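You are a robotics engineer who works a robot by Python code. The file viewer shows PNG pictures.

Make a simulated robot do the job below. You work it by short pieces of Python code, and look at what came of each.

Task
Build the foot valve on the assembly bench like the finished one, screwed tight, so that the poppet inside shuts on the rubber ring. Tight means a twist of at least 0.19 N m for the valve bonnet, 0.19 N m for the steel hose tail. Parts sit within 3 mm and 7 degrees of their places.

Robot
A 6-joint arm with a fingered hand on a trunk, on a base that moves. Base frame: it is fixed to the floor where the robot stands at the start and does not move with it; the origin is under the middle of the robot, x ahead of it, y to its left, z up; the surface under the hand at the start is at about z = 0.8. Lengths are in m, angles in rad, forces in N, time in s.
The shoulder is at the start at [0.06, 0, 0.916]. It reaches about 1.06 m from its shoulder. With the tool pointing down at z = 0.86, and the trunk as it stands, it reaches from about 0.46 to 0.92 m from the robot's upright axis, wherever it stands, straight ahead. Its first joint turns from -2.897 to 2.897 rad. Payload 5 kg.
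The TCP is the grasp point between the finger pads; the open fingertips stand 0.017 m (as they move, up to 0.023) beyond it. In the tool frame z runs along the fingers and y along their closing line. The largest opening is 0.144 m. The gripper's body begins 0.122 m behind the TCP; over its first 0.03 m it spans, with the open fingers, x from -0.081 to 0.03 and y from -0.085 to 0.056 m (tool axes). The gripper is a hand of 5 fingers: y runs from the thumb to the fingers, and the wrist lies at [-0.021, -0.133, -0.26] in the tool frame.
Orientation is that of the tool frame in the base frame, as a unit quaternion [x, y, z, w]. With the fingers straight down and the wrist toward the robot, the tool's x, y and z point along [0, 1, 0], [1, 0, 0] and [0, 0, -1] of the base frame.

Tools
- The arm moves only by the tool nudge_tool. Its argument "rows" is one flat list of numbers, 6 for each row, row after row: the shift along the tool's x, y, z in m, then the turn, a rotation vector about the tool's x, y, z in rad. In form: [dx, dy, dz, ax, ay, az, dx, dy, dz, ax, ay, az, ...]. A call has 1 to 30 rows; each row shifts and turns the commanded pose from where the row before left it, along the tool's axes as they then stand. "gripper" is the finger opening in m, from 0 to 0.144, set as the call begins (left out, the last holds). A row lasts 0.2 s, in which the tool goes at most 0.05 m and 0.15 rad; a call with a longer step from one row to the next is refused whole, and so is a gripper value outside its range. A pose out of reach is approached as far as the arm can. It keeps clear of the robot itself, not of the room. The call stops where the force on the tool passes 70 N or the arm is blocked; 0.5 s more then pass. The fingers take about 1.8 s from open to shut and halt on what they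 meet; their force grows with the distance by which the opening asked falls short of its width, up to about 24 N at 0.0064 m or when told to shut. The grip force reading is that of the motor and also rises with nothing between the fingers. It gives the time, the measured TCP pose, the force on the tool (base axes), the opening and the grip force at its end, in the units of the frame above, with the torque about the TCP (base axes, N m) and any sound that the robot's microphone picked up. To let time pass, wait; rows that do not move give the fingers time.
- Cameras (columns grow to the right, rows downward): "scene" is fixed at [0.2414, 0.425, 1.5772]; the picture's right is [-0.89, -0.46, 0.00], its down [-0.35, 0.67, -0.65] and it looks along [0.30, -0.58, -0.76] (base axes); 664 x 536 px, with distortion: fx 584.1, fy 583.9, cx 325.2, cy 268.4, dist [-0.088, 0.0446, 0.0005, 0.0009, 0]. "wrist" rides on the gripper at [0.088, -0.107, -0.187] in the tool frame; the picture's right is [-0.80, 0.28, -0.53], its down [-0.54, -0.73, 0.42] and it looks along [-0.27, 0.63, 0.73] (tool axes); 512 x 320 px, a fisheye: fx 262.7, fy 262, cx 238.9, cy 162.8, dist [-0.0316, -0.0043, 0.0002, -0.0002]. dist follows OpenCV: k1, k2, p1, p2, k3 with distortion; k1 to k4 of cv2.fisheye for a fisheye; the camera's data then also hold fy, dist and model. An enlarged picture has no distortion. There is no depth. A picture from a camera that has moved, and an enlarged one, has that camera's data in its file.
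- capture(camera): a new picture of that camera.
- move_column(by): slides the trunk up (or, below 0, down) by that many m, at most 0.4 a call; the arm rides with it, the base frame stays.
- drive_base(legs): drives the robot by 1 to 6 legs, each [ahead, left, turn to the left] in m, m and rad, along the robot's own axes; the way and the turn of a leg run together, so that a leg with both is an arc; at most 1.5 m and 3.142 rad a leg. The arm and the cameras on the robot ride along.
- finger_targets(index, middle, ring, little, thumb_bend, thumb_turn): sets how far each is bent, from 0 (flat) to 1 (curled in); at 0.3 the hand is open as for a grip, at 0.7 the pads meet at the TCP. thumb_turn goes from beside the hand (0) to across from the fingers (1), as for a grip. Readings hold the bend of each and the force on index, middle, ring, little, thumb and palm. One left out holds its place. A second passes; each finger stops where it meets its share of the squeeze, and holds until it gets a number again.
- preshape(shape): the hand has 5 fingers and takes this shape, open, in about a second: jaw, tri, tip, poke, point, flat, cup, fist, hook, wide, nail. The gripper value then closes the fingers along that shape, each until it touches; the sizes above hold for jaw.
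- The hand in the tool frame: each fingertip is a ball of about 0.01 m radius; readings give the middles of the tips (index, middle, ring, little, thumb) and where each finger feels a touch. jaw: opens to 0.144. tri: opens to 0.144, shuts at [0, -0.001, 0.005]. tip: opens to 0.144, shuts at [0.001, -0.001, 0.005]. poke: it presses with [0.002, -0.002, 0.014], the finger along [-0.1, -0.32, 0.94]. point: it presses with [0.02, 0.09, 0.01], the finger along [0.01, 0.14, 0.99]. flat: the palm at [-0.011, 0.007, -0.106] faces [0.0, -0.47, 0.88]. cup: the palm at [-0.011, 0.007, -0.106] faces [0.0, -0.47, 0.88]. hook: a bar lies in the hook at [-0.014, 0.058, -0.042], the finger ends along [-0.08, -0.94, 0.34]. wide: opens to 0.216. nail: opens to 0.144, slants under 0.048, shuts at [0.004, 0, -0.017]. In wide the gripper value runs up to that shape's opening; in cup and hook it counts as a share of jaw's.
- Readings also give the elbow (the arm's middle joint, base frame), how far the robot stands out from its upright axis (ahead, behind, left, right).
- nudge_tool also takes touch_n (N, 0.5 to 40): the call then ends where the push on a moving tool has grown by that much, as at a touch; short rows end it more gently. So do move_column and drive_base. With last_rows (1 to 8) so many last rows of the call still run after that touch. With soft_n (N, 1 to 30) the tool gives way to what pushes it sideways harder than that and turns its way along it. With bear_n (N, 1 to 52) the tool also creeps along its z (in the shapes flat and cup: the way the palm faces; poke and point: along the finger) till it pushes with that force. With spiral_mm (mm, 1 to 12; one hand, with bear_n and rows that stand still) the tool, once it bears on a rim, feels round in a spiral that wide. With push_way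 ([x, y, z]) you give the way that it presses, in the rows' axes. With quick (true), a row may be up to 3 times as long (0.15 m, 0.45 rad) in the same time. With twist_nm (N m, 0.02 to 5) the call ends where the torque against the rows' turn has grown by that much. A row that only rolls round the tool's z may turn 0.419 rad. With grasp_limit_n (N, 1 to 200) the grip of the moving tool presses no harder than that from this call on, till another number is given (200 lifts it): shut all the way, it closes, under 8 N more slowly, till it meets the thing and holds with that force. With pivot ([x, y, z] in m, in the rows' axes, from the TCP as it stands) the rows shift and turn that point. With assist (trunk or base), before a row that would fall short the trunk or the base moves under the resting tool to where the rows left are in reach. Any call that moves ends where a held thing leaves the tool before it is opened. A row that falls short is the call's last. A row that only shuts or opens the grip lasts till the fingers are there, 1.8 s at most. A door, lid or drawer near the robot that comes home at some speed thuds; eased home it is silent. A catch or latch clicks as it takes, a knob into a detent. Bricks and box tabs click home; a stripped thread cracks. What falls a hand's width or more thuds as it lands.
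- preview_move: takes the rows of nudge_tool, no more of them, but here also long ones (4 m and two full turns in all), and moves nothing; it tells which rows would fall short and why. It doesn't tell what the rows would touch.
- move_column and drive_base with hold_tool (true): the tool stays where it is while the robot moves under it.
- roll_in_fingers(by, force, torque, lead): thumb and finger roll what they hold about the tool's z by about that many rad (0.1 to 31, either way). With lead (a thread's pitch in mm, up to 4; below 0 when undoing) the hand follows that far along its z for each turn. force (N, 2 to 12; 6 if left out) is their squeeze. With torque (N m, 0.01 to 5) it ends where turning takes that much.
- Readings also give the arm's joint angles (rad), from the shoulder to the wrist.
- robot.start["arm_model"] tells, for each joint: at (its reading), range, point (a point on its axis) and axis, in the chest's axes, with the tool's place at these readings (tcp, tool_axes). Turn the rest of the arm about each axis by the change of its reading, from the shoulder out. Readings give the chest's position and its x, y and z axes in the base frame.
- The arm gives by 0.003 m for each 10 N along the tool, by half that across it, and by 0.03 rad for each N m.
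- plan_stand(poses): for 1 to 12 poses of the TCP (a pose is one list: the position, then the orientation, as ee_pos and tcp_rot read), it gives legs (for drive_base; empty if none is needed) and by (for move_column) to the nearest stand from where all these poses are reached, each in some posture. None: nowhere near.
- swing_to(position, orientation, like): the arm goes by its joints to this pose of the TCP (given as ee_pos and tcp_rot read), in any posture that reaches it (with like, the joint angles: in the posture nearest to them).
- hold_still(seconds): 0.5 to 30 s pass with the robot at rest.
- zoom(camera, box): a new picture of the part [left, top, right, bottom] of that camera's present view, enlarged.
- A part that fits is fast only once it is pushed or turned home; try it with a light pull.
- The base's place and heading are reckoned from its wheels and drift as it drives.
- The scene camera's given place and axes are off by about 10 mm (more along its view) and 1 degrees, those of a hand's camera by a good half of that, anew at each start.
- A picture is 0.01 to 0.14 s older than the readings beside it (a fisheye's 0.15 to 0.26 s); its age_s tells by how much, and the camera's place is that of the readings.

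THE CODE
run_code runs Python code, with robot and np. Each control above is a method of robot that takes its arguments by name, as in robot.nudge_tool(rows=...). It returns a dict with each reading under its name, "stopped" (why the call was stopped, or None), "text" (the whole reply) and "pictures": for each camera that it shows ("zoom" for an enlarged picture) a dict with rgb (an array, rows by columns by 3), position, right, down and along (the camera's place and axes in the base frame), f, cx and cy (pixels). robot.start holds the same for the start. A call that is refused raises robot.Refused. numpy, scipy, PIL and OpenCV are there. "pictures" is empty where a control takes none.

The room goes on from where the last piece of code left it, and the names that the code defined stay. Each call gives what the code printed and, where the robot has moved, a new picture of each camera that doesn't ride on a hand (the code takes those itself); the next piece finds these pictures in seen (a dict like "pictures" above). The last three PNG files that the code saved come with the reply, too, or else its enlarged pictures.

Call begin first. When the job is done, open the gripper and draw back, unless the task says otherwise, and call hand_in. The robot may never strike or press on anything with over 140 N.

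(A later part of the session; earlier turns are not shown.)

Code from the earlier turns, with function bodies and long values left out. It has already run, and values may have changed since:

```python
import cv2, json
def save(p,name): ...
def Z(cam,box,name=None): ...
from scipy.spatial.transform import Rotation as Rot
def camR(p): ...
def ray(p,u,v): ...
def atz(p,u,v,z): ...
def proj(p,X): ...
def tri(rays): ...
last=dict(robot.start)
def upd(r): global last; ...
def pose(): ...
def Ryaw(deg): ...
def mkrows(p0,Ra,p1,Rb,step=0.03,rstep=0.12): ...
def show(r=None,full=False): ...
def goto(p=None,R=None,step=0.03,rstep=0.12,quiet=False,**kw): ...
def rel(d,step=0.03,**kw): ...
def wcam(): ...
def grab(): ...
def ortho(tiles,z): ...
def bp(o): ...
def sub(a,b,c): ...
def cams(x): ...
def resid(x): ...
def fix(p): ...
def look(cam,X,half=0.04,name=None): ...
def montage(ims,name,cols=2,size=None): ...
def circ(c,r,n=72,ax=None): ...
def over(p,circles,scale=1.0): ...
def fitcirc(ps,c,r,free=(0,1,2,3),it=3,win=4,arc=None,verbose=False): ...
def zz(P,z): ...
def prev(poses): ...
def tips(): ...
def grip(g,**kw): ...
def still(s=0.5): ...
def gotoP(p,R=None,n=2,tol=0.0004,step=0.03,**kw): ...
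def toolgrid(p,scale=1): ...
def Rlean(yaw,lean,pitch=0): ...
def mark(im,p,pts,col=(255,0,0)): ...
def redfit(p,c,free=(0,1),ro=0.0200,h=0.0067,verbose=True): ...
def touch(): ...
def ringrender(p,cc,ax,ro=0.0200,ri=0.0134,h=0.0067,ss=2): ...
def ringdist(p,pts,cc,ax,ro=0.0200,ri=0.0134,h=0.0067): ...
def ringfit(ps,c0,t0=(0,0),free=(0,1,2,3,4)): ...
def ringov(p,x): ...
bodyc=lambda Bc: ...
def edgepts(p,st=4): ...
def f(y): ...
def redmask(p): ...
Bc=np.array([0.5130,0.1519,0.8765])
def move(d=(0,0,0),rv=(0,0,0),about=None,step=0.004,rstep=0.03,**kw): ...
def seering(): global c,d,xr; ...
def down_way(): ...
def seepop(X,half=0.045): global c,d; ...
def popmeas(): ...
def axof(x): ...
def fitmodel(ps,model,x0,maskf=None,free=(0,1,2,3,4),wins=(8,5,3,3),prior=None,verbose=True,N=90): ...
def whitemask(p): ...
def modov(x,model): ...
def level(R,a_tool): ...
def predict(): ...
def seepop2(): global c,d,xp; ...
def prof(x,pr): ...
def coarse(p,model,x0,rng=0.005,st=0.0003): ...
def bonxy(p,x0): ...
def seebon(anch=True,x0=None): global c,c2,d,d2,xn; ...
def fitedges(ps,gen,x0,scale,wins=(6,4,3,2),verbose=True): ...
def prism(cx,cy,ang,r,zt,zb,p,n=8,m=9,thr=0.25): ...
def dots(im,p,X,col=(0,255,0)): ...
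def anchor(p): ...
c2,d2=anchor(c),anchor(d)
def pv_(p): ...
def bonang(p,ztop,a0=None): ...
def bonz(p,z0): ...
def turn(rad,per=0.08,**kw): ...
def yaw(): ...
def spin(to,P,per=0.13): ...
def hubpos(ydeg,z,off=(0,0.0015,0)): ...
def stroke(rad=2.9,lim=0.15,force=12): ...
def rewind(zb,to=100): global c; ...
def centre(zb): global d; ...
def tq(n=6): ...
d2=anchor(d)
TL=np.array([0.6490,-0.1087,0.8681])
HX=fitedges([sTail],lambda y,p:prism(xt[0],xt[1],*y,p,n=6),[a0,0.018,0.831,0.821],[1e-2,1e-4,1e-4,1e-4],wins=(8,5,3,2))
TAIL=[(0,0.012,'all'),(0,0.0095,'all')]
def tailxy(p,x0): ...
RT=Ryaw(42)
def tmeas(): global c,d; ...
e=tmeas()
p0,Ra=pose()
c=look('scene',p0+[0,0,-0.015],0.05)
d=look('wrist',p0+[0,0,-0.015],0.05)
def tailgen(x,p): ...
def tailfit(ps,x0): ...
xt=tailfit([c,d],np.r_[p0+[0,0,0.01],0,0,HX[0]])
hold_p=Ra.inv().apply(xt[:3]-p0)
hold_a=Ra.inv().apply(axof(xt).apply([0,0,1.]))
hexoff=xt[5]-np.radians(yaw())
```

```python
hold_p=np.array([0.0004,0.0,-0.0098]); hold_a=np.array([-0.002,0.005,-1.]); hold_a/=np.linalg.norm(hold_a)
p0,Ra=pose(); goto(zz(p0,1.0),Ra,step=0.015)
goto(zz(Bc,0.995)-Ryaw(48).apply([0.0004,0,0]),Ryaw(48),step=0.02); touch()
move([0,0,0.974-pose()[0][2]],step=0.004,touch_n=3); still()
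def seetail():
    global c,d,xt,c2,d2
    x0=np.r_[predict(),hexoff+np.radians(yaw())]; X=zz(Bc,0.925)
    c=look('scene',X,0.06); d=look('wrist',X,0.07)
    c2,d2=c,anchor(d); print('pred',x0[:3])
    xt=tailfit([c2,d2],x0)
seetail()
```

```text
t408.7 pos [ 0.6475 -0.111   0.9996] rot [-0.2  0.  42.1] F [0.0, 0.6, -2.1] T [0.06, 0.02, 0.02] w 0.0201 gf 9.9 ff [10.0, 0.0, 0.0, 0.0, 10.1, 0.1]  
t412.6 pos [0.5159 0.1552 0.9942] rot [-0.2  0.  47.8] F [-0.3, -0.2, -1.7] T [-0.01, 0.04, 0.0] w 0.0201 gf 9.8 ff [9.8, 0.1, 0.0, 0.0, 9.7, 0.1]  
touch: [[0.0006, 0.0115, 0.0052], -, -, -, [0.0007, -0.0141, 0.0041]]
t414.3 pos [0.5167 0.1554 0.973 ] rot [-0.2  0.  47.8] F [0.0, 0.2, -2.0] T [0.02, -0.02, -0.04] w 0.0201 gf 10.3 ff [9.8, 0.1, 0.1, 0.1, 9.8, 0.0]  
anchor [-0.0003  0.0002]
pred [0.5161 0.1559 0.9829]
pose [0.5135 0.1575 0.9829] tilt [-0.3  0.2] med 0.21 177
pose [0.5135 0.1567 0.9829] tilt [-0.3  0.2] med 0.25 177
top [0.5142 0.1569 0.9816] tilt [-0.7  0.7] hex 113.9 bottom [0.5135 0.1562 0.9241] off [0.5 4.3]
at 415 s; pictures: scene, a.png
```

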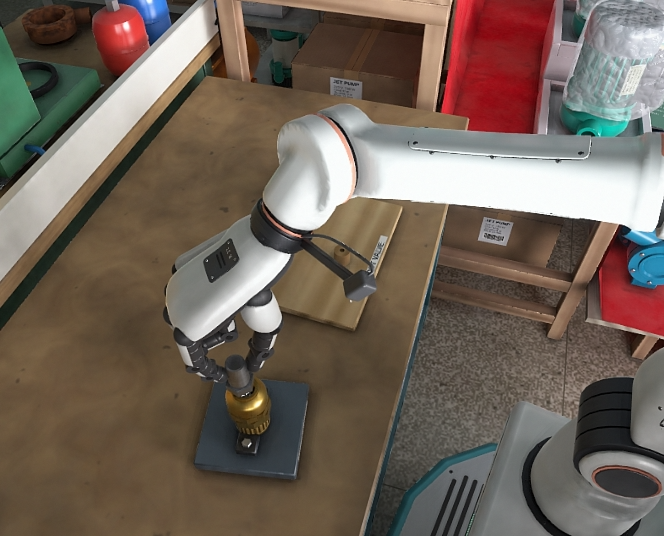

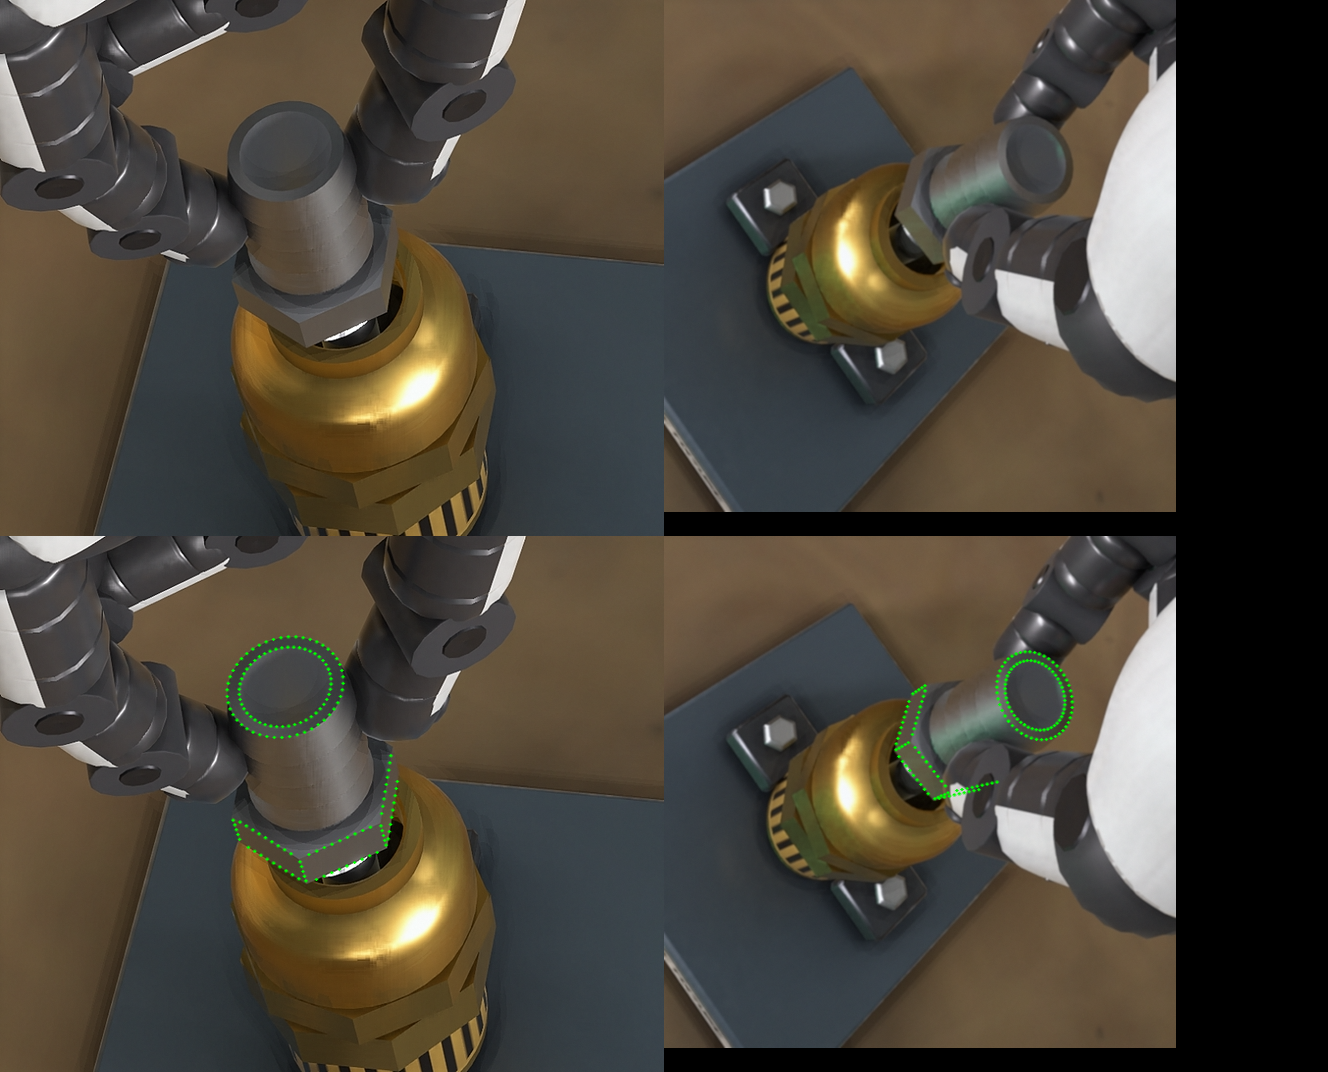

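```python
p0,Ra=pose(); hold_p=Ra.inv().apply(xt[:3]-p0)
bot=xt[:3]+axof(xt).apply([0,0,-0.0575])
move([Bc[0]-bot[0],Bc[1]-bot[1],-0.0055],rv=[-xt[3]*0.8,-xt[4]*0.8,0],about=bot,step=0.0015,touch_n=3); still()
seetail()
```

```text
t416.2 pos [0.5142 0.1486 0.9673] rot [-0.1 -0.9 47.8] F [-0.4, -0.2, -2.1] T [0.01, 0.05, -0.01] w 0.0201 gf 10.0 ff [9.7, 0.0, 0.1, 0.0, 9.8, 0.1]  
anchor [-0.0006 -0.0013]
pred [0.512  0.15   0.9758]
pose [0.5137 0.151  0.9758] tilt [ 0.2 -0.6] med 0.22 177
pose [0.5146 0.1511 0.9758] tilt [ 0.2 -0.6] med 0.4 171
top [0.5134 0.1513 0.9764] tilt [-0.3 -0.3] hex 114.0 bottom [0.5137 0.151  0.9189] off [ 0.7 -0.9]
at 417 s; pictures: scene, a.png
```

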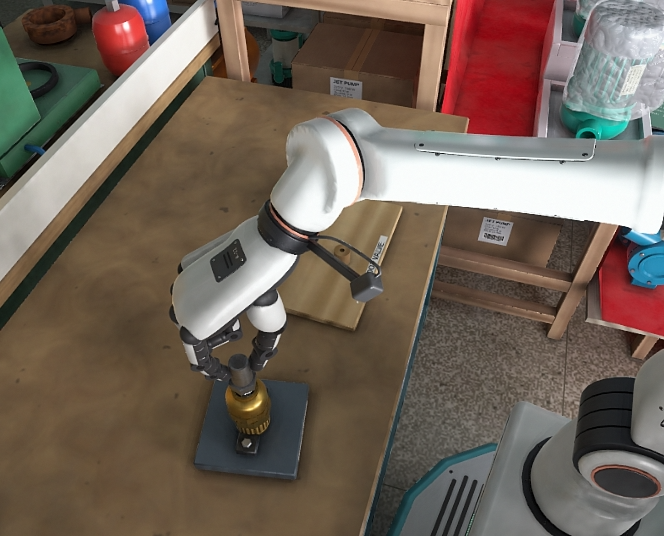

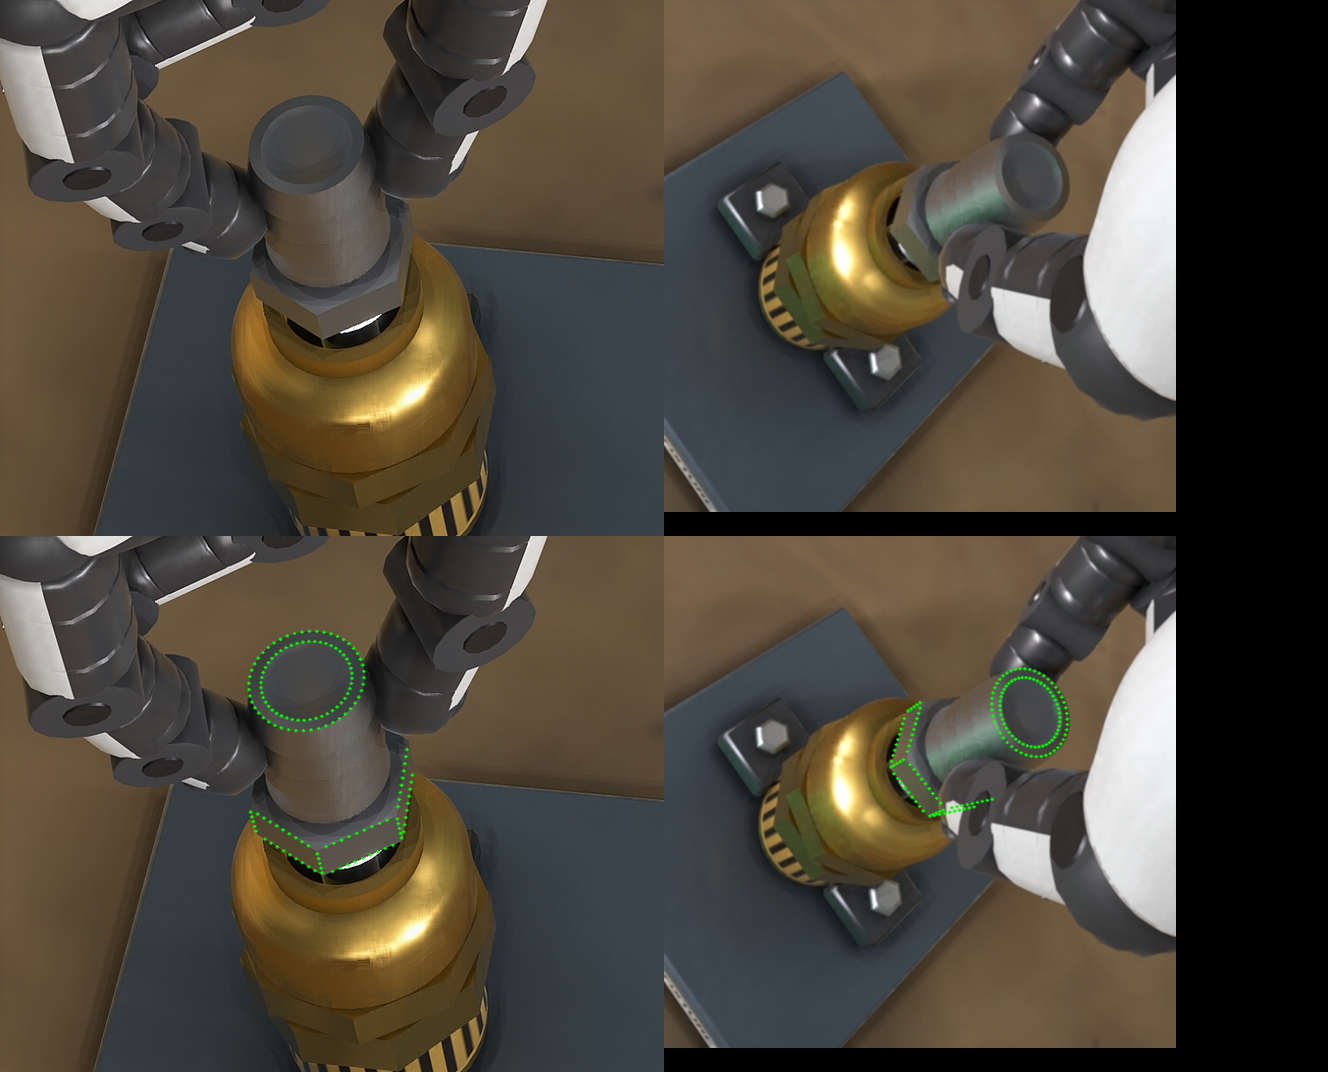

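```python
move([-0.0004,0.0005,-0.002],step=0.001,touch_n=3)
move([0,0,-0.007],step=0.001,touch_n=2.5); touch(); still(1); print(last['mean force'])
seetail()
```

```text
t417.6 pos [0.5143 0.1492 0.9663] rot [-0.1 -0.9 47.8] F [0.5, -0.3, -1.4] T [-0.01, 0.04, 0.0] w 0.0201 gf 10.5 ff [9.7, 0.0, 0.0, 0.1, 9.8, 0.0]  
t419.1 pos [0.5138 0.1498 0.962 ] rot [-0.1 -0.9 47.8] F [1.4, 0.8, -3.1] T [0.02, -0.04, -0.04] w 0.0202 gf 9.8 ff [10.3, 0.0, 0.1, 0.0, 9.4, 0.0] STOP stopped in row 5: the force on the tool changed by as much as was asked; the commanded pose now lies on the row's line, as far along as the tool got
touch: [[0.001, 0.0119, 0.0061], -, -, -, [0.0015, -0.0134, 0.0039]]
[1.06, -0.07, -3.08]
anchor [-0.001  -0.0002]
pred [0.5115 0.151  0.9706]
pose [0.5133 0.1516 0.9706] tilt [ 0.2 -0.6] med 0.25 177
pose [0.5141 0.152  0.9706] tilt [ 0.2 -0.6] med 0.3 174
top [0.5129 0.152  0.9717] tilt [0.2 0.1] hex 114.0 bottom [0.5128 0.1522 0.9142] off [-0.2  0.3]
at 420 s; pictures: scene, a.png
```

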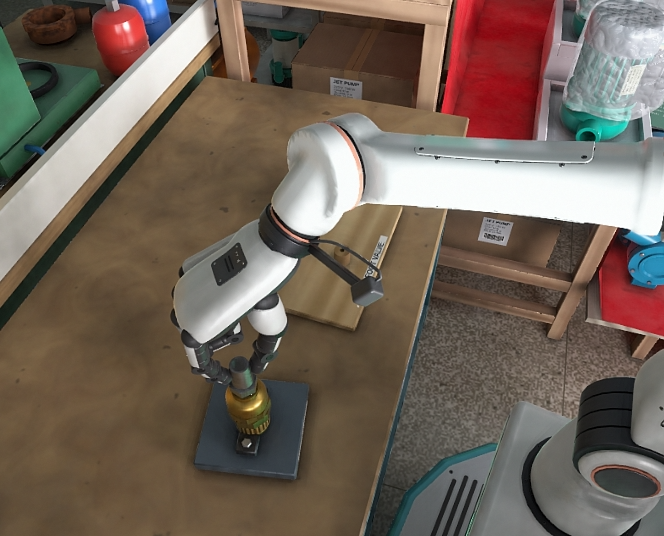

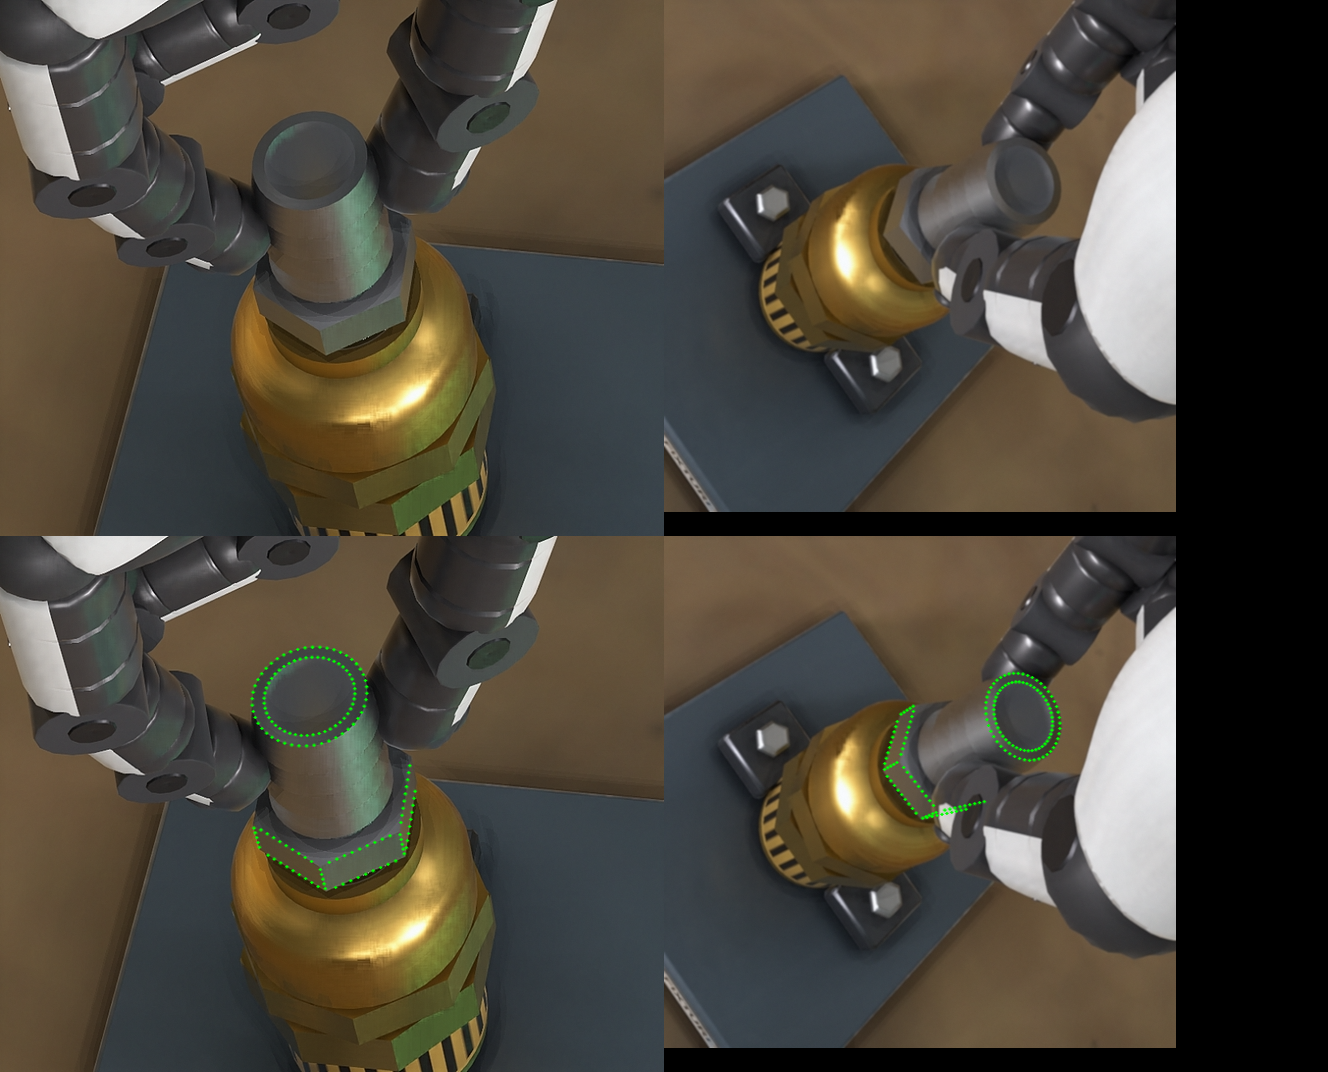

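```python
def tailz(p,z0,a0=None):
    x=fitmodel([p],TAIL,np.r_[zz(Bc,z0),0,0],free=(2,),wins=(8,5,3,2),verbose=False); z=x[2]
    g=cv2.GaussianBlur(p['rgb'].astype(np.float32),(0,0),1.2); gxx=cv2.Sobel(g,cv2.CV_32F,1,0)/8; gyy=cv2.Sobel(g,cv2.CV_32F,0,1)/8
    best=(-1,0)
    for a in np.radians(np.arange(0,60,0.75)):
        X,T,V=prism(*Bc[:2],a,0.0185,z-0.0392,z-0.0503,p,n=6); X,T=X[V],T[V]
        uv=proj(p,X); t=proj(p,X+T*1e-4)-uv; n=np.c_[t[:,1],-t[:,0]]; n/=np.linalg.norm(n,axis=1)[:,None]
        i=np.clip(np.round(uv[:,1]).astype(int),0,g.shape[0]-1); j=np.clip(np.round(uv[:,0]).astype(int),0,g.shape[1]-1)
        s=np.minimum(np.linalg.norm(gxx[i,j]*n[:,:1]+gyy[i,j]*n[:,1:],axis=1),5).mean()
        if s>best[0]: best=(s,a)
    print('tail top %.5f hex %.1f'%(z,np.degrees(best[1]))); return z
zt=tailz(c,0.9717)
r=upd(robot.nudge_tool(rows=[0]*36,bear_n=4)); show(); print(last.get('mean force'))
c=look('scene',zz(Bc,0.935),0.055); zt=tailz(c,zt)
r=turn(0.6,0.05,bear_n=2,twist_nm=0.12); show(); touch()
c=look('scene',zz(Bc,0.935),0.055); zt=tailz(c,zt); d=look('wrist',zz(Bc,0.935),0.06); montage([c,d],'a.png')
```

```text
tail top 0.97137 hex 54.0
t421.4 pos [0.5137 0.15   0.9615] rot [-0.1 -1.1 47.8] F [1.4, -0.4, 2.6] T [-0.01, -0.01, 0.01] w 0.0202 gf 9.8 ff [10.6, 0.0, 0.0, 0.1, 10.4, 0.0]  
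[0.97, -0.5, 2.56]
tail top 0.97138 hex 54.0
t424.2 pos [0.5135 0.1504 0.9632] rot [ 0.6 -0.8 13.4] F [0.3, -2.0, 2.3] T [-0.01, -0.04, 0.04] w 0.0206 gf 10.1 ff [9.7, 0.0, 0.1, 0.1, 10.3, 0.0]  
touch: [[0.0006, 0.011, 0.006], -, -, -, [-0.0003, -0.0139, 0.0044]]
tail top 0.97120 hex 22.5
at 424 s; pictures: scene, a.png
```

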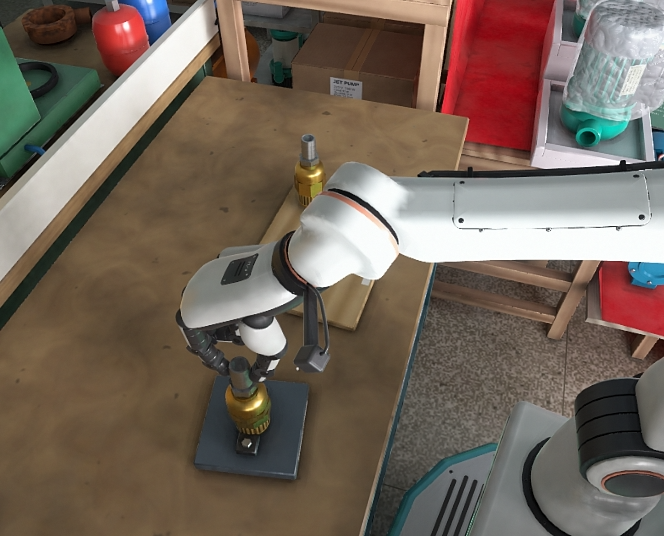

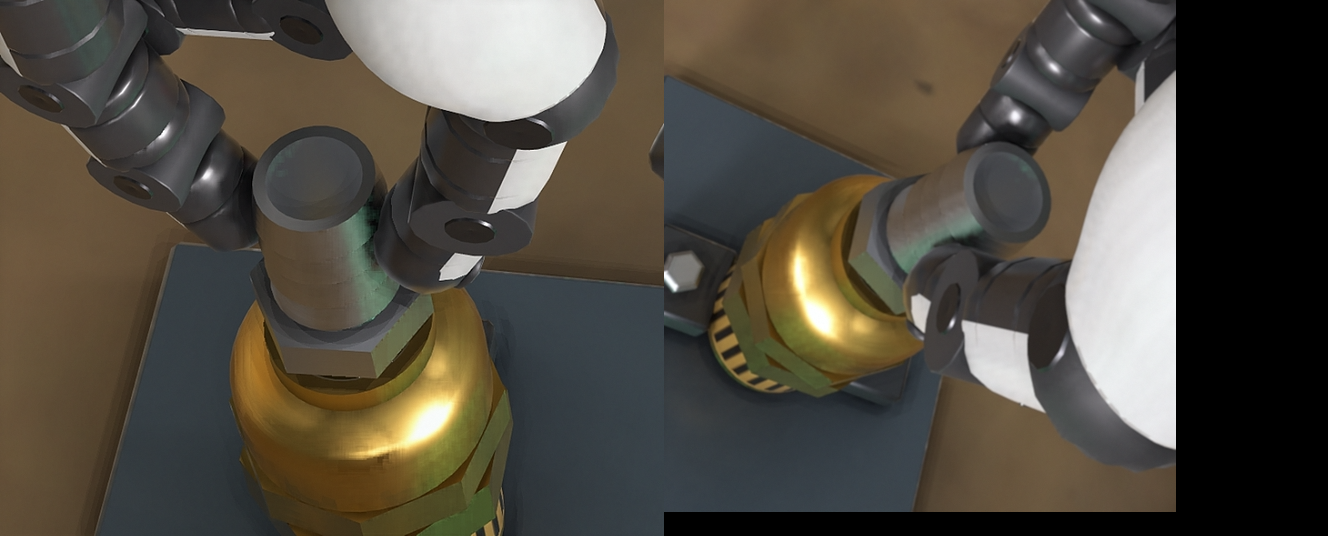

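```python
def strokeT(rad=2.9,lim=0.12,force=11,per=0.07):
    grip(0.033); grip(0.0,grasp_limit_n=5); grip(0.0,grasp_limit_n=force); still(0.5); show(); touch()
    for i in range(3):
        r=turn(rad/3,per,bear_n=2,twist_nm=lim); show()
        if r['stopped']: break
    return r
def rewindT(zt,dz=0.0009,to=100):
    global c
    grip(0.044)
    spin(50,hubpos(50,zt-0.013,(0.0005,0.001,0))); still()
    c=look('scene',zz(Bc,0.935),0.055); zt=tailz(c,zt-dz)
    spin(to,hubpos(to,zt-0.013,(0.0005,0.001,0))); still(); return zt
def centreT(zt):
    global d
    d=look('wrist',zz(Bc,zt-0.02),0.05); k=tailxy(d,np.r_[zz(Bc,zt),0,0]); p0,Ra=pose(); e=Ra.inv().apply(k[:3]-p0)-[0.0006,0.001,0]; print(' off in tool',e[:2])
    if abs(e[0])>0.0012 or abs(e[1])>0.002: move(Ra.apply([e[0]*0.6,e[1]*0.6,0]),step=0.002); still()
for i in range(2):
    r=turn(0.68,0.06,bear_n=2,twist_nm=0.12); show()
    if r['stopped']: break
if not r['stopped']:
    zt=rewindT(zt,0.0004)
    for s_ in range(2):
        centreT(zt); r=strokeT()
        if r['stopped']: print(r['text']); break
        zt=rewindT(zt)
montage([c,d],'a.png')
```

```text
t426.9 pos [0.5136 0.1491 0.962 ] rot [  0.7  -0.6 -25.4] F [-3.5, -3.8, -0.1] T [-0.03, 0.02, 0.02] w 0.0201 gf 9.7 ff [8.8, 0.0, 0.1, 0.0, 10.4, 0.0]  
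t429.8 pos [0.5108 0.1487 0.9628] rot [  0.9  -0.3 -64.3] F [-5.2, -4.1, -0.5] T [-0.09, 0.04, 0.04] w 0.0174 gf 9.9 ff [9.3, 0.0, 0.1, 0.0, 8.9, 0.0]  
t436.1 pos [0.5154 0.1505 0.9596] rot [-0.1 -0.1 49.9] F [-1.5, -0.9, -0.8] T [0.02, -0.03, 0.0] w 0.0452 gf 0.0 ff [0.0, 0.0, 0.0, 0.0, 0.1, 0.0]  
tail top 0.97086 hex 3.0
t438.4 pos [0.5142 0.1515 0.9575] rot [  0.1  -0.3 100.2] F [-0.4, -0.3, 0.1] T [0.04, 0.05, 0.02] w 0.0452 gf 0.1 ff [0.0, 0.0, 0.0, 0.0, 0.0, 0.1]  
pose [0.513  0.1531 0.9709] tilt [0. 0.] med 0.31 175
 off in tool [-0.      0.0009]
t442.3 pos [0.5141 0.151  0.9572] rot [ 0.3  0.1 99.8] F [0.1, -1.2, 0.8] T [0.0, -0.01, 0.0] w 0.0194 gf 10.5 ff [9.6, 0.0, 0.2, 0.1, 10.3, 0.0]  
touch: [[0.0015, 0.013, 0.0068], -, -, -, [0.0016, -0.0134, 0.0045]]
t445.5 pos [0.5123 0.149  0.9556] rot [ 0.2  0.2 44.5] F [-0.8, -4.5, 1.4] T [-0.03, -0.03, 0.05] w 0.0193 gf 10.7 ff [9.3, 0.1, 0.0, 0.1, 12.8, 0.0]  
t448.7 pos [0.5119 0.1499 0.9551] rot [  0.1   0.1 -11. ] F [-3.5, -6.0, 1.8] T [-0.06, 0.01, 0.02] w 0.0204 gf 10.3 ff [10.0, 0.0, 0.1, 0.0, 11.6, 0.1]  
t451.8 pos [0.5101 0.1506 0.9548] rot [  0.3  -0.3 -66.2] F [-6.8, -2.5, 1.8] T [-0.04, 0.03, 0.03] w 0.0206 gf 10.8 ff [10.6, 0.0, 0.0, 0.0, 10.8, 0.0]  
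t457.6 pos [0.5126 0.1517 0.9584] rot [-0.1 -0.1 49.7] F [0.7, 0.4, -0.6] T [0.02, -0.02, 0.0] w 0.0434 gf 0.0 ff [0.1, 0.0, 0.0, 0.0, 0.0, 0.1]  
tail top 0.97006 hex 23.2
t460.1 pos [0.5146 0.1525 0.9547] rot [  0.3   0.1 100. ] F [-0.1, 0.6, 0.3] T [0.0, 0.01, 0.01] w 0.0434 gf 0.1 ff [0.0, 0.0, 0.1, 0.0, 0.0, 0.1]  
pose [0.5136 0.1529 0.9701] tilt [0. 0.] med 0.27 178
 off in tool [ 0.0003 -0.0007]
t463.9 pos [0.5151 0.1523 0.9547] rot [  0.2   0.  100. ] F [0.6, -1.4, -0.2] T [-0.03, -0.03, -0.01] w 0.0199 gf 10.0 ff [9.9, 0.1, 0.0, 0.0, 10.9, 0.0]  
touch: [[0.0019, 0.0124, 0.0056], -, -, -, [0.0013, -0.0137, 0.0035]]
t467.1 pos [0.5164 0.151  0.9566] rot [ 0.3  0.3 44.7] F [0.4, -8.1, -0.1] T [-0.08, 0.02, 0.05] w 0.0181 gf 10.8 ff [7.9, 0.0, 0.0, 0.0, 13.0, 0.0]  
t470.4 pos [0.5136 0.1501 0.9542] rot [ -0.2   0.4 -10.6] F [-3.5, -8.3, 2.4] T [-0.03, 0.02, 0.0] w 0.0196 gf 11.1 ff [9.3, 0.1, 0.0, 0.0, 11.0, 0.0]  
t473.5 pos [0.5139 0.1515 0.9551] rot [  0.1  -0.1 -66. ] F [-5.4, -5.1, 1.8] T [-0.09, -0.03, 0.0] w 0.0168 gf 11.3 ff [12.0, 0.1, 0.0, 0.0, 9.8, 0.0]  
t479.8 pos [0.5135 0.1511 0.9565] rot [ 0.2  0.2 50. ] F [0.2, 0.6, 0.7] T [0.0, 0.01, 0.01] w 0.047 gf 0.1 ff [0.0, 0.1, 0.1, 0.0, 0.0, 0.0]  
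tail top 0.96923 hex 47.2
t482.9 pos [0.5141 0.1519 0.9567] rot [ -0.2   0.  100.1] F [-0.4, 0.2, -0.5] T [0.01, 0.03, -0.01] w 0.047 gf 0.0 ff [0.0, 0.0, 0.0, 0.0, 0.0, 0.0]
at 483 s; pictures: scene, a.png
```

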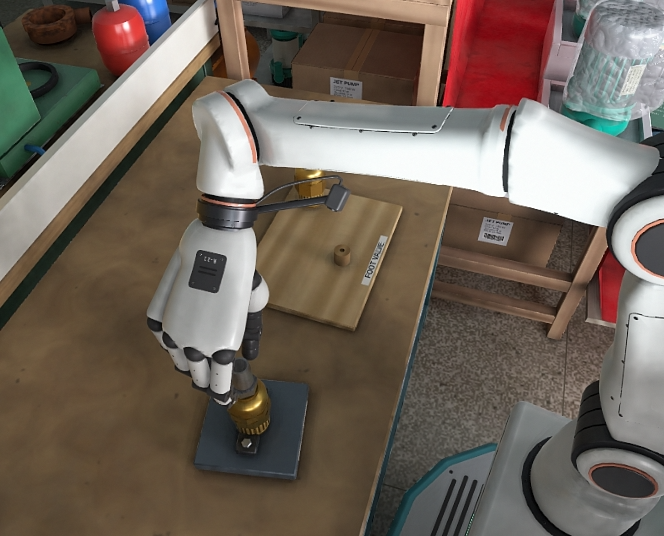

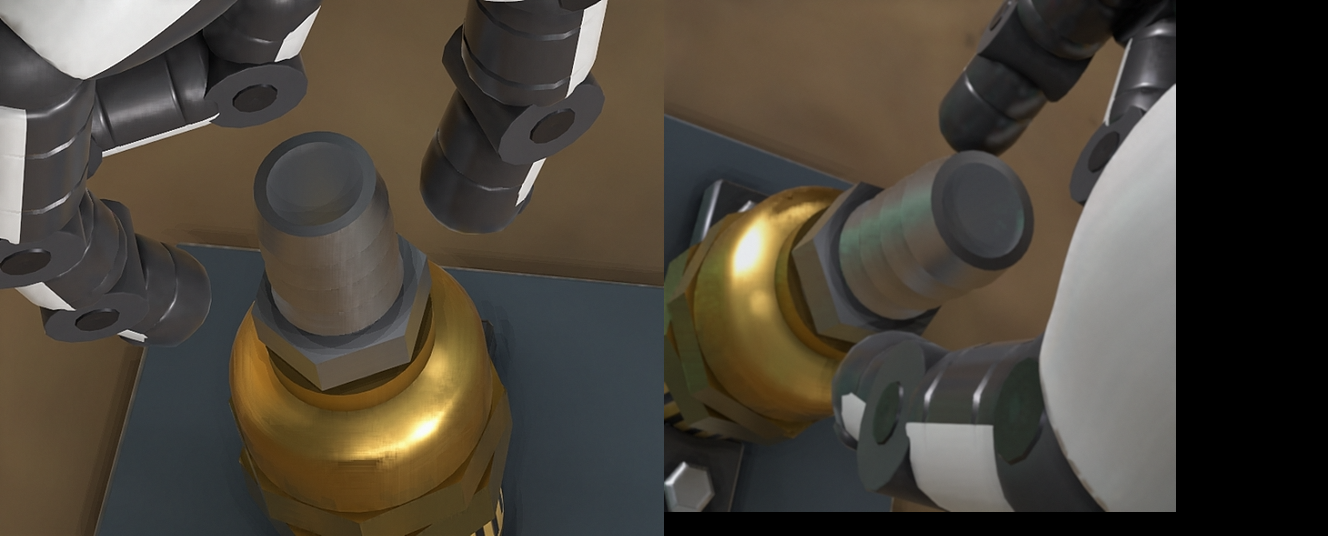

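```python
def turnrel(rad,per=0.07,gain=0.00022,extra=(0,0),**kw):
    """turn about tool z while shifting sideways along the felt side force"""
    F=np.array(last.get('mean force') or last['contact_force'],float); sh=np.r_[np.clip(F[:2]*gain,-0.0015,0.0015)+extra,0]
    n=int(np.ceil(abs(rad)/per)); Ra=pose()[1]; rows=[]
    for i in range(n):
        Ri=Ra*Rot.from_rotvec([0,0,rad*i/n]); s=Ri.inv().apply(sh/n); rows+=[float(s[0]),float(s[1]),0,0,0,rad/n]
    return upd(robot.nudge_tool(rows=rows,**kw))
def strokeT(rad=2.9,lim=0.12,force=11,per=0.07):
    grip(0.033); grip(0.0,grasp_limit_n=5); grip(0.0,grasp_limit_n=force); still(0.5); show(); touch()
    for i in range(5):
        r=turnrel(rad/5,per,extra=(0,-0.0007) if i==0 else (0,0),bear_n=2,twist_nm=lim); show()
        if r['stopped']: break
    return r
for s_ in range(3):
    centreT(zt); r=strokeT()
    if r['stopped']: print(r['text']); break
    zt=rewindT(zt)
montage([c,d],'a.png')
```

```text
pose [0.5132 0.1523 0.9692] tilt [0. 0.] med 0.48 175
 off in tool [ 0.0003 -0.0002]
t487.2 pos [0.5137 0.1513 0.9564] rot [ -0.2   0.  100.1] F [-0.4, -1.9, 1.0] T [-0.04, 0.01, 0.01] w 0.0175 gf 11.0 ff [10.1, 0.1, 0.0, 0.0, 11.5, 0.1]  
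touch: [[0.0012, 0.013, 0.0062], -, -, -, [0.0009, -0.0136, 0.0055]]
t489.4 pos [0.5132 0.1509 0.956 ] rot [ 0.2  0.2 66.9] F [1.5, -1.6, 2.4] T [0.02, 0.01, 0.05] w 0.0178 gf 11.4 ff [10.5, 0.0, 0.0, 0.0, 11.6, 0.1]  
t491.6 pos [0.5126 0.1499 0.956 ] rot [-0.2  0.3 33.5] F [-1.0, -2.6, 0.9] T [-0.02, 0.0, 0.05] w 0.0178 gf 11.2 ff [10.2, 0.0, 0.0, 0.1, 11.9, 0.1]  
t493.8 pos [0.5118 0.1489 0.9567] rot [0.1 0.2 0.3] F [-0.9, -0.5, 1.2] T [-0.01, 0.03, 0.02] w 0.0178 gf 11.0 ff [9.8, 0.0, 0.0, 0.0, 11.9, 0.1]  
t495.9 pos [0.5127 0.1495 0.9566] rot [  0.2  -0.1 -32.8] F [-4.2, -0.3, 2.1] T [0.04, 0.08, 0.03] w 0.0194 gf 10.8 ff [10.7, 0.1, 0.0, 0.0, 13.2, 0.1]  
t498.1 pos [0.5111 0.1507 0.9551] rot [  0.4  -0.1 -65.8] F [-4.4, -0.7, 1.3] T [-0.02, 0.08, 0.04] w 0.0195 gf 10.7 ff [10.9, 0.0, 0.1, 0.1, 11.6, 0.0]  
t504.7 pos [0.5125 0.1481 0.9567] rot [ 0.1 -0.3 50.2] F [-0.7, -0.6, 0.3] T [0.01, 0.02, -0.03] w 0.0442 gf 0.0 ff [0.0, 0.1, 0.0, 0.1, 0.0, 0.0]  
tail top 0.96845 hex 5.2
t507.1 pos [0.5147 0.152  0.9548] rot [ -0.3   0.1 100.1] F [-0.3, -0.2, 0.4] T [0.0, 0.02, 0.01] w 0.0442 gf 0.0 ff [0.0, 0.0, 0.0, 0.1, 0.1, 0.0]  
pose [0.5126 0.1524 0.9684] tilt [0. 0.] med 0.28 176
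 off in tool [ 0.0013 -0.0003]
t508.0 pos [0.5127 0.1523 0.955 ] rot [ -0.2   0.2 100. ] F [-0.1, 0.3, -0.1] T [-0.03, -0.03, -0.01] w 0.0442 gf 0.0 ff [0.0, 0.0, 0.0, 0.1, 0.0, 0.1]  
t512.2 pos [0.5131 0.1522 0.9539] rot [ -0.2   0.2 100. ] F [1.9, -0.9, 0.0] T [0.02, -0.03, 0.0] w 0.0206 gf 11.0 ff [10.1, 0.0, 0.0, 0.1, 11.2, 0.0]  
touch: [[0.0024, 0.0124, 0.0058], -, -, -, [0.0019, -0.0128, 0.0033]]
t514.4 pos [0.5132 0.1517 0.9546] rot [-0.3 -0.1 66.8] F [1.4, -0.8, 2.5] T [0.0, -0.03, 0.04] w 0.0207 gf 10.9 ff [10.4, 0.0, 0.1, 0.0, 11.4, 0.0]  
t516.7 pos [0.5135 0.1489 0.9539] rot [ 0.1  0.1 33.8] F [0.0, -3.8, 3.1] T [0.01, 0.04, 0.01] w 0.0208 gf 11.0 ff [10.1, 0.0, 0.1, 0.0, 12.3, 0.0]  
t518.9 pos [0.5127 0.1494 0.954 ] rot [ 0.1 -0.1  0.7] F [-2.9, -3.4, 2.7] T [-0.04, 0.02, 0.01] w 0.0208 gf 11.4 ff [9.7, 0.1, 0.0, 0.0, 12.9, 0.0]  
t521.0 pos [0.512  0.1485 0.9525] rot [  0.1  -0.1 -32.8] F [-5.6, -2.3, 2.7] T [0.04, -0.01, 0.01] w 0.0208 gf 10.3 ff [9.5, 0.0, 0.0, 0.0, 13.1, 0.1]  
t523.2 pos [0.5113 0.1482 0.9528] rot [ -0.2  -0.2 -65.9] F [-5.4, 0.0, 2.7] T [0.0, 0.06, 0.0] w 0.0207 gf 10.9 ff [10.3, 0.0, 0.0, 0.0, 12.9, 0.0]  
t529.8 pos [0.5153 0.1496 0.955 ] rot [ 0.3  0.  50.1] F [0.5, -0.2, -0.3] T [-0.01, -0.01, -0.01] w 0.0413 gf 0.0 ff [0.0, 0.0, 0.0, 0.0, 0.0, 0.1]  
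tail top 0.96759 hex 19.5
t532.1 pos [0.5124 0.151  0.9552] rot [ -0.2   0.  100. ] F [0.3, -0.6, 0.8] T [-0.04, -0.03, 0.01] w 0.0413 gf 0.1 ff [0.0, 0.0, 0.0, 0.1, 0.0, 0.1]  
pose [0.5128 0.1532 0.9676] tilt [0. 0.] med 0.26 175
 off in tool [-0.0015  0.001 ]
t533.0 pos [0.5137 0.1526 0.9532] rot [ 0.1  0.3 99.9] F [-0.3, -0.3, 0.2] T [0.0, 0.0, 0.01] w 0.0413 gf 0.0 ff [0.1, 0.0, 0.0, 0.1, 0.0, 0.0]  
t536.9 pos [0.5137 0.1528 0.9532] rot [ 0.1  0.3 99.9] F [0.3, 1.4, 0.0] T [0.01, 0.03, 0.0] w 0.0208 gf 11.4 ff [10.1, 0.1, 0.0, 0.1, 9.1, 0.1]  
touch: [[0.0014, 0.012, 0.0059], -, -, -, [0.0012, -0.0139, 0.0037]]
t539.1 pos [0.5144 0.1505 0.9521] rot [ 0.2  0.3 66.9] F [1.3, 1.7, 1.7] T [0.05, -0.06, 0.04] w 0.0207 gf 10.8 ff [10.7, 0.0, 0.0, 0.1, 9.4, 0.0]  
t541.3 pos [0.5144 0.15   0.9536] rot [-0.2  0.2 33.3] F [2.1, -3.8, 1.7] T [0.0, 0.0, 0.06] w 0.0203 gf 10.5 ff [9.6, 0.0, 0.0, 0.0, 10.3, 0.1]  
t543.5 pos [0.5146 0.1502 0.9524] rot [ 0.1 -0.2  0.3] F [-0.5, -5.5, 3.8] T [0.0, -0.01, 0.03] w 0.0204 gf 11.2 ff [10.0, 0.1, 0.1, 0.0, 10.4, 0.1]  
t545.6 pos [0.5139 0.1498 0.9525] rot [  0.2  -0.2 -32.6] F [-4.2, -4.2, 2.3] T [0.0, -0.02, 0.04] w 0.0203 gf 11.2 ff [9.0, 0.0, 0.0, 0.1, 10.4, 0.0]  
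t547.8 pos [0.5109 0.1491 0.9514] rot [  0.2  -0.2 -66. ] F [-5.1, -2.4, 3.4] T [-0.04, 0.04, 0.05] w 0.0203 gf 11.0 ff [9.7, 0.1, 0.1, 0.0, 10.3, 0.0]  
t554.0 pos [0.5169 0.1523 0.9548] rot [-0.1  0.1 50.1] F [-0.2, 0.3, 1.4] T [0.03, 0.03, -0.01] w 0.0426 gf 0.2 ff [0.0, 0.0, 0.0, 0.1, 0.0, 0.0]  
tail top 0.96672 hex 33.0
t556.3 pos [0.5134 0.1516 0.9528] rot [-0.2 -0.2 99.9] F [1.5, -0.8, 0.2] T [-0.02, -0.03, -0.01] w 0.0426 gf 0.1 ff [0.0, 0.0, 0.0, 0.0, 0.0, 0.0]
at 557 s; pictures: scene, a.png
```

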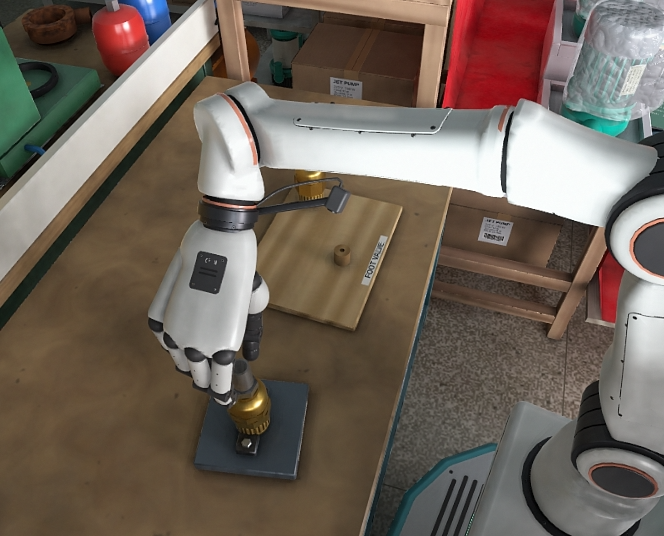

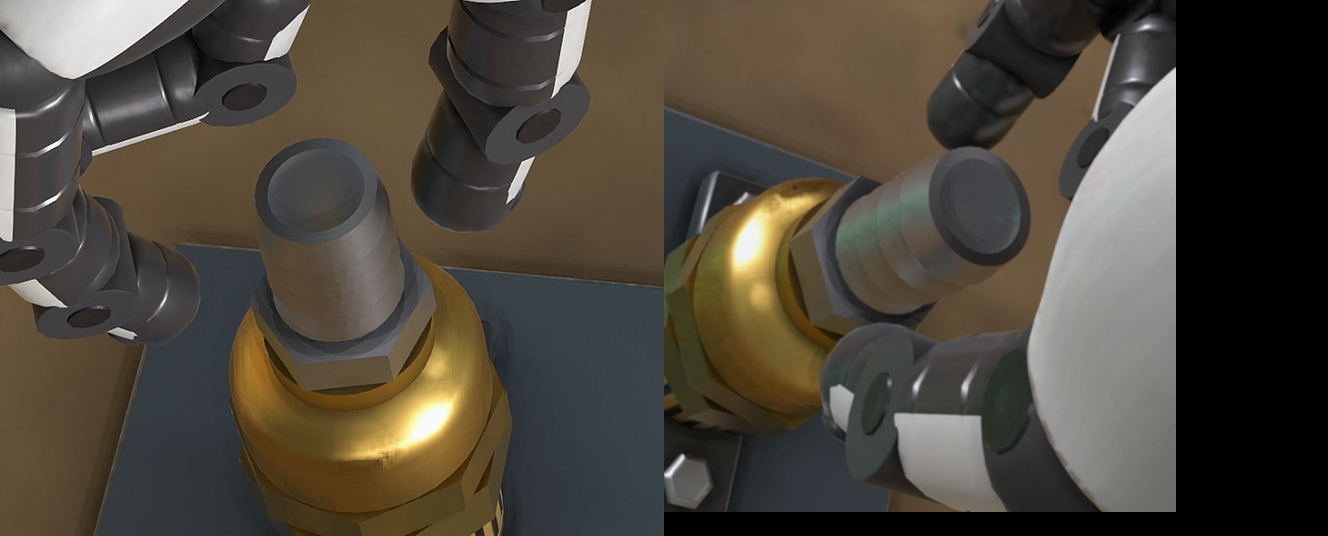

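```python
centreT(zt); r=strokeT(per=0.05)
if r['stopped']: print(r['text']); tq()
else: zt=rewindT(zt)
montage([c,d],'a.png')
```

```text
pose [0.512  0.1543 0.9667] tilt [0. 0.] med 0.25 176
 off in tool [0.0002 0.0018]
t561.1 pos [0.5136 0.1509 0.9528] rot [ 0.1  0.1 99.6] F [1.7, 1.9, -0.1] T [0.04, -0.05, -0.04] w 0.0235 gf 10.9 ff [10.2, 0.0, 0.0, 0.1, 9.1, 0.1]  
touch: [[0.0019, 0.0142, 0.0046], -, -, -, [0.0003, -0.0119, 0.0042]]
t564.0 pos [0.5134 0.1486 0.9522] rot [ 0.1  0.1 66.6] F [1.3, -0.1, 2.1] T [-0.04, 0.01, 0.02] w 0.0224 gf 11.0 ff [10.1, 0.0, 0.0, 0.1, 9.8, 0.0]  
t566.8 pos [0.5129 0.1481 0.9521] rot [ 0.2  0.3 33.3] F [0.0, -1.8, 0.6] T [0.0, 0.0, 0.07] w 0.0222 gf 11.2 ff [9.0, 0.1, 0.0, 0.0, 10.8, 0.1]  
t569.5 pos [0.5113 0.1494 0.9514] rot [0.  0.  0.3] F [-3.6, -2.5, 3.5] T [-0.02, 0.02, 0.0] w 0.0217 gf 10.9 ff [7.9, 0.1, 0.0, 0.0, 11.6, 0.1]  
t572.3 pos [0.5109 0.1496 0.9513] rot [  0.1   0.1 -32.8] F [-3.0, 0.3, 1.8] T [-0.01, 0.03, 0.04] w 0.0219 gf 11.2 ff [8.4, 0.0, 0.0, 0.0, 10.8, 0.0]  
t576.3 pos [0.5094 0.1494 0.9508] rot [ -0.2   0.3 -64.1] F [-6.1, -0.3, 3.2] T [0.0, 0.01, 0.11] w 0.0217 gf 11.2 ff [8.6, 0.1, 0.0, 0.0, 12.3, 0.0] STOP stopped in row 12: the torque grew by the amount asked; the commanded pose is now the measured one
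clock: 576.3
ee_pos: [0.5094, 0.1494, 0.9508]
tcp_rot: [0.975, 0.224, -0.003, -0.001]
contact_force: [-6.1, -0.3, 3.2]
wrist_torque: [0.0, 0.01, 0.11]
grip_width: 0.0217
gripper_force: 11.2
shape: tip
bend: [0.64, 1.0, 1.0, 1.0, 0.64, 1.0]
finger forces: [8.6, 0.1, 0.0, 0.0, 12.3, 0.0]
fingertips: [[0.0011, 0.02, 0.0042], [-0.0122, -0.0034, -0.0836], [-0.0352, -0.0066, -0.0925], [-0.052, -0.0077, -0.1015], [-0.0011, -0.0208, 0.0041]]
touch: [[0.002, 0.0118, 0.005], -, -, -, [0.0024, -0.0141, 0.0036]]
joint angles: [-0.606, 0.019, 0.0, 1.784, -1.19, 1.782, 1.276]
elbow: [0.0947, 0.0257, 1.2682]
joints allow a turn about the tool's z of: [1.222, -3.316]
trunk travel left (down, up): [-0.325, 0.265]
robot x, y, heading: [-0.0003, -0.001, 0.0]
stands out: [0.564, 0.319, 0.321, 0.319]
chest position: [0.0009, 0.002, 0.9142]
chest axes: [[1.0, 0.0, -0.0001], [0.0, 1.0, -0.0008], [0.0001, 0.0008, 1.0]]
stopped in row 12: the torque grew by the amount asked; the commanded pose is now the measured one
yaw -64.1 torque about axis 0.121 F [-5.1 -0.6  2. ] ff [8.7, 0.1, 0.1, 0.0, 12.3, 0.0]
at 579 s; pictures: scene, a.png
```

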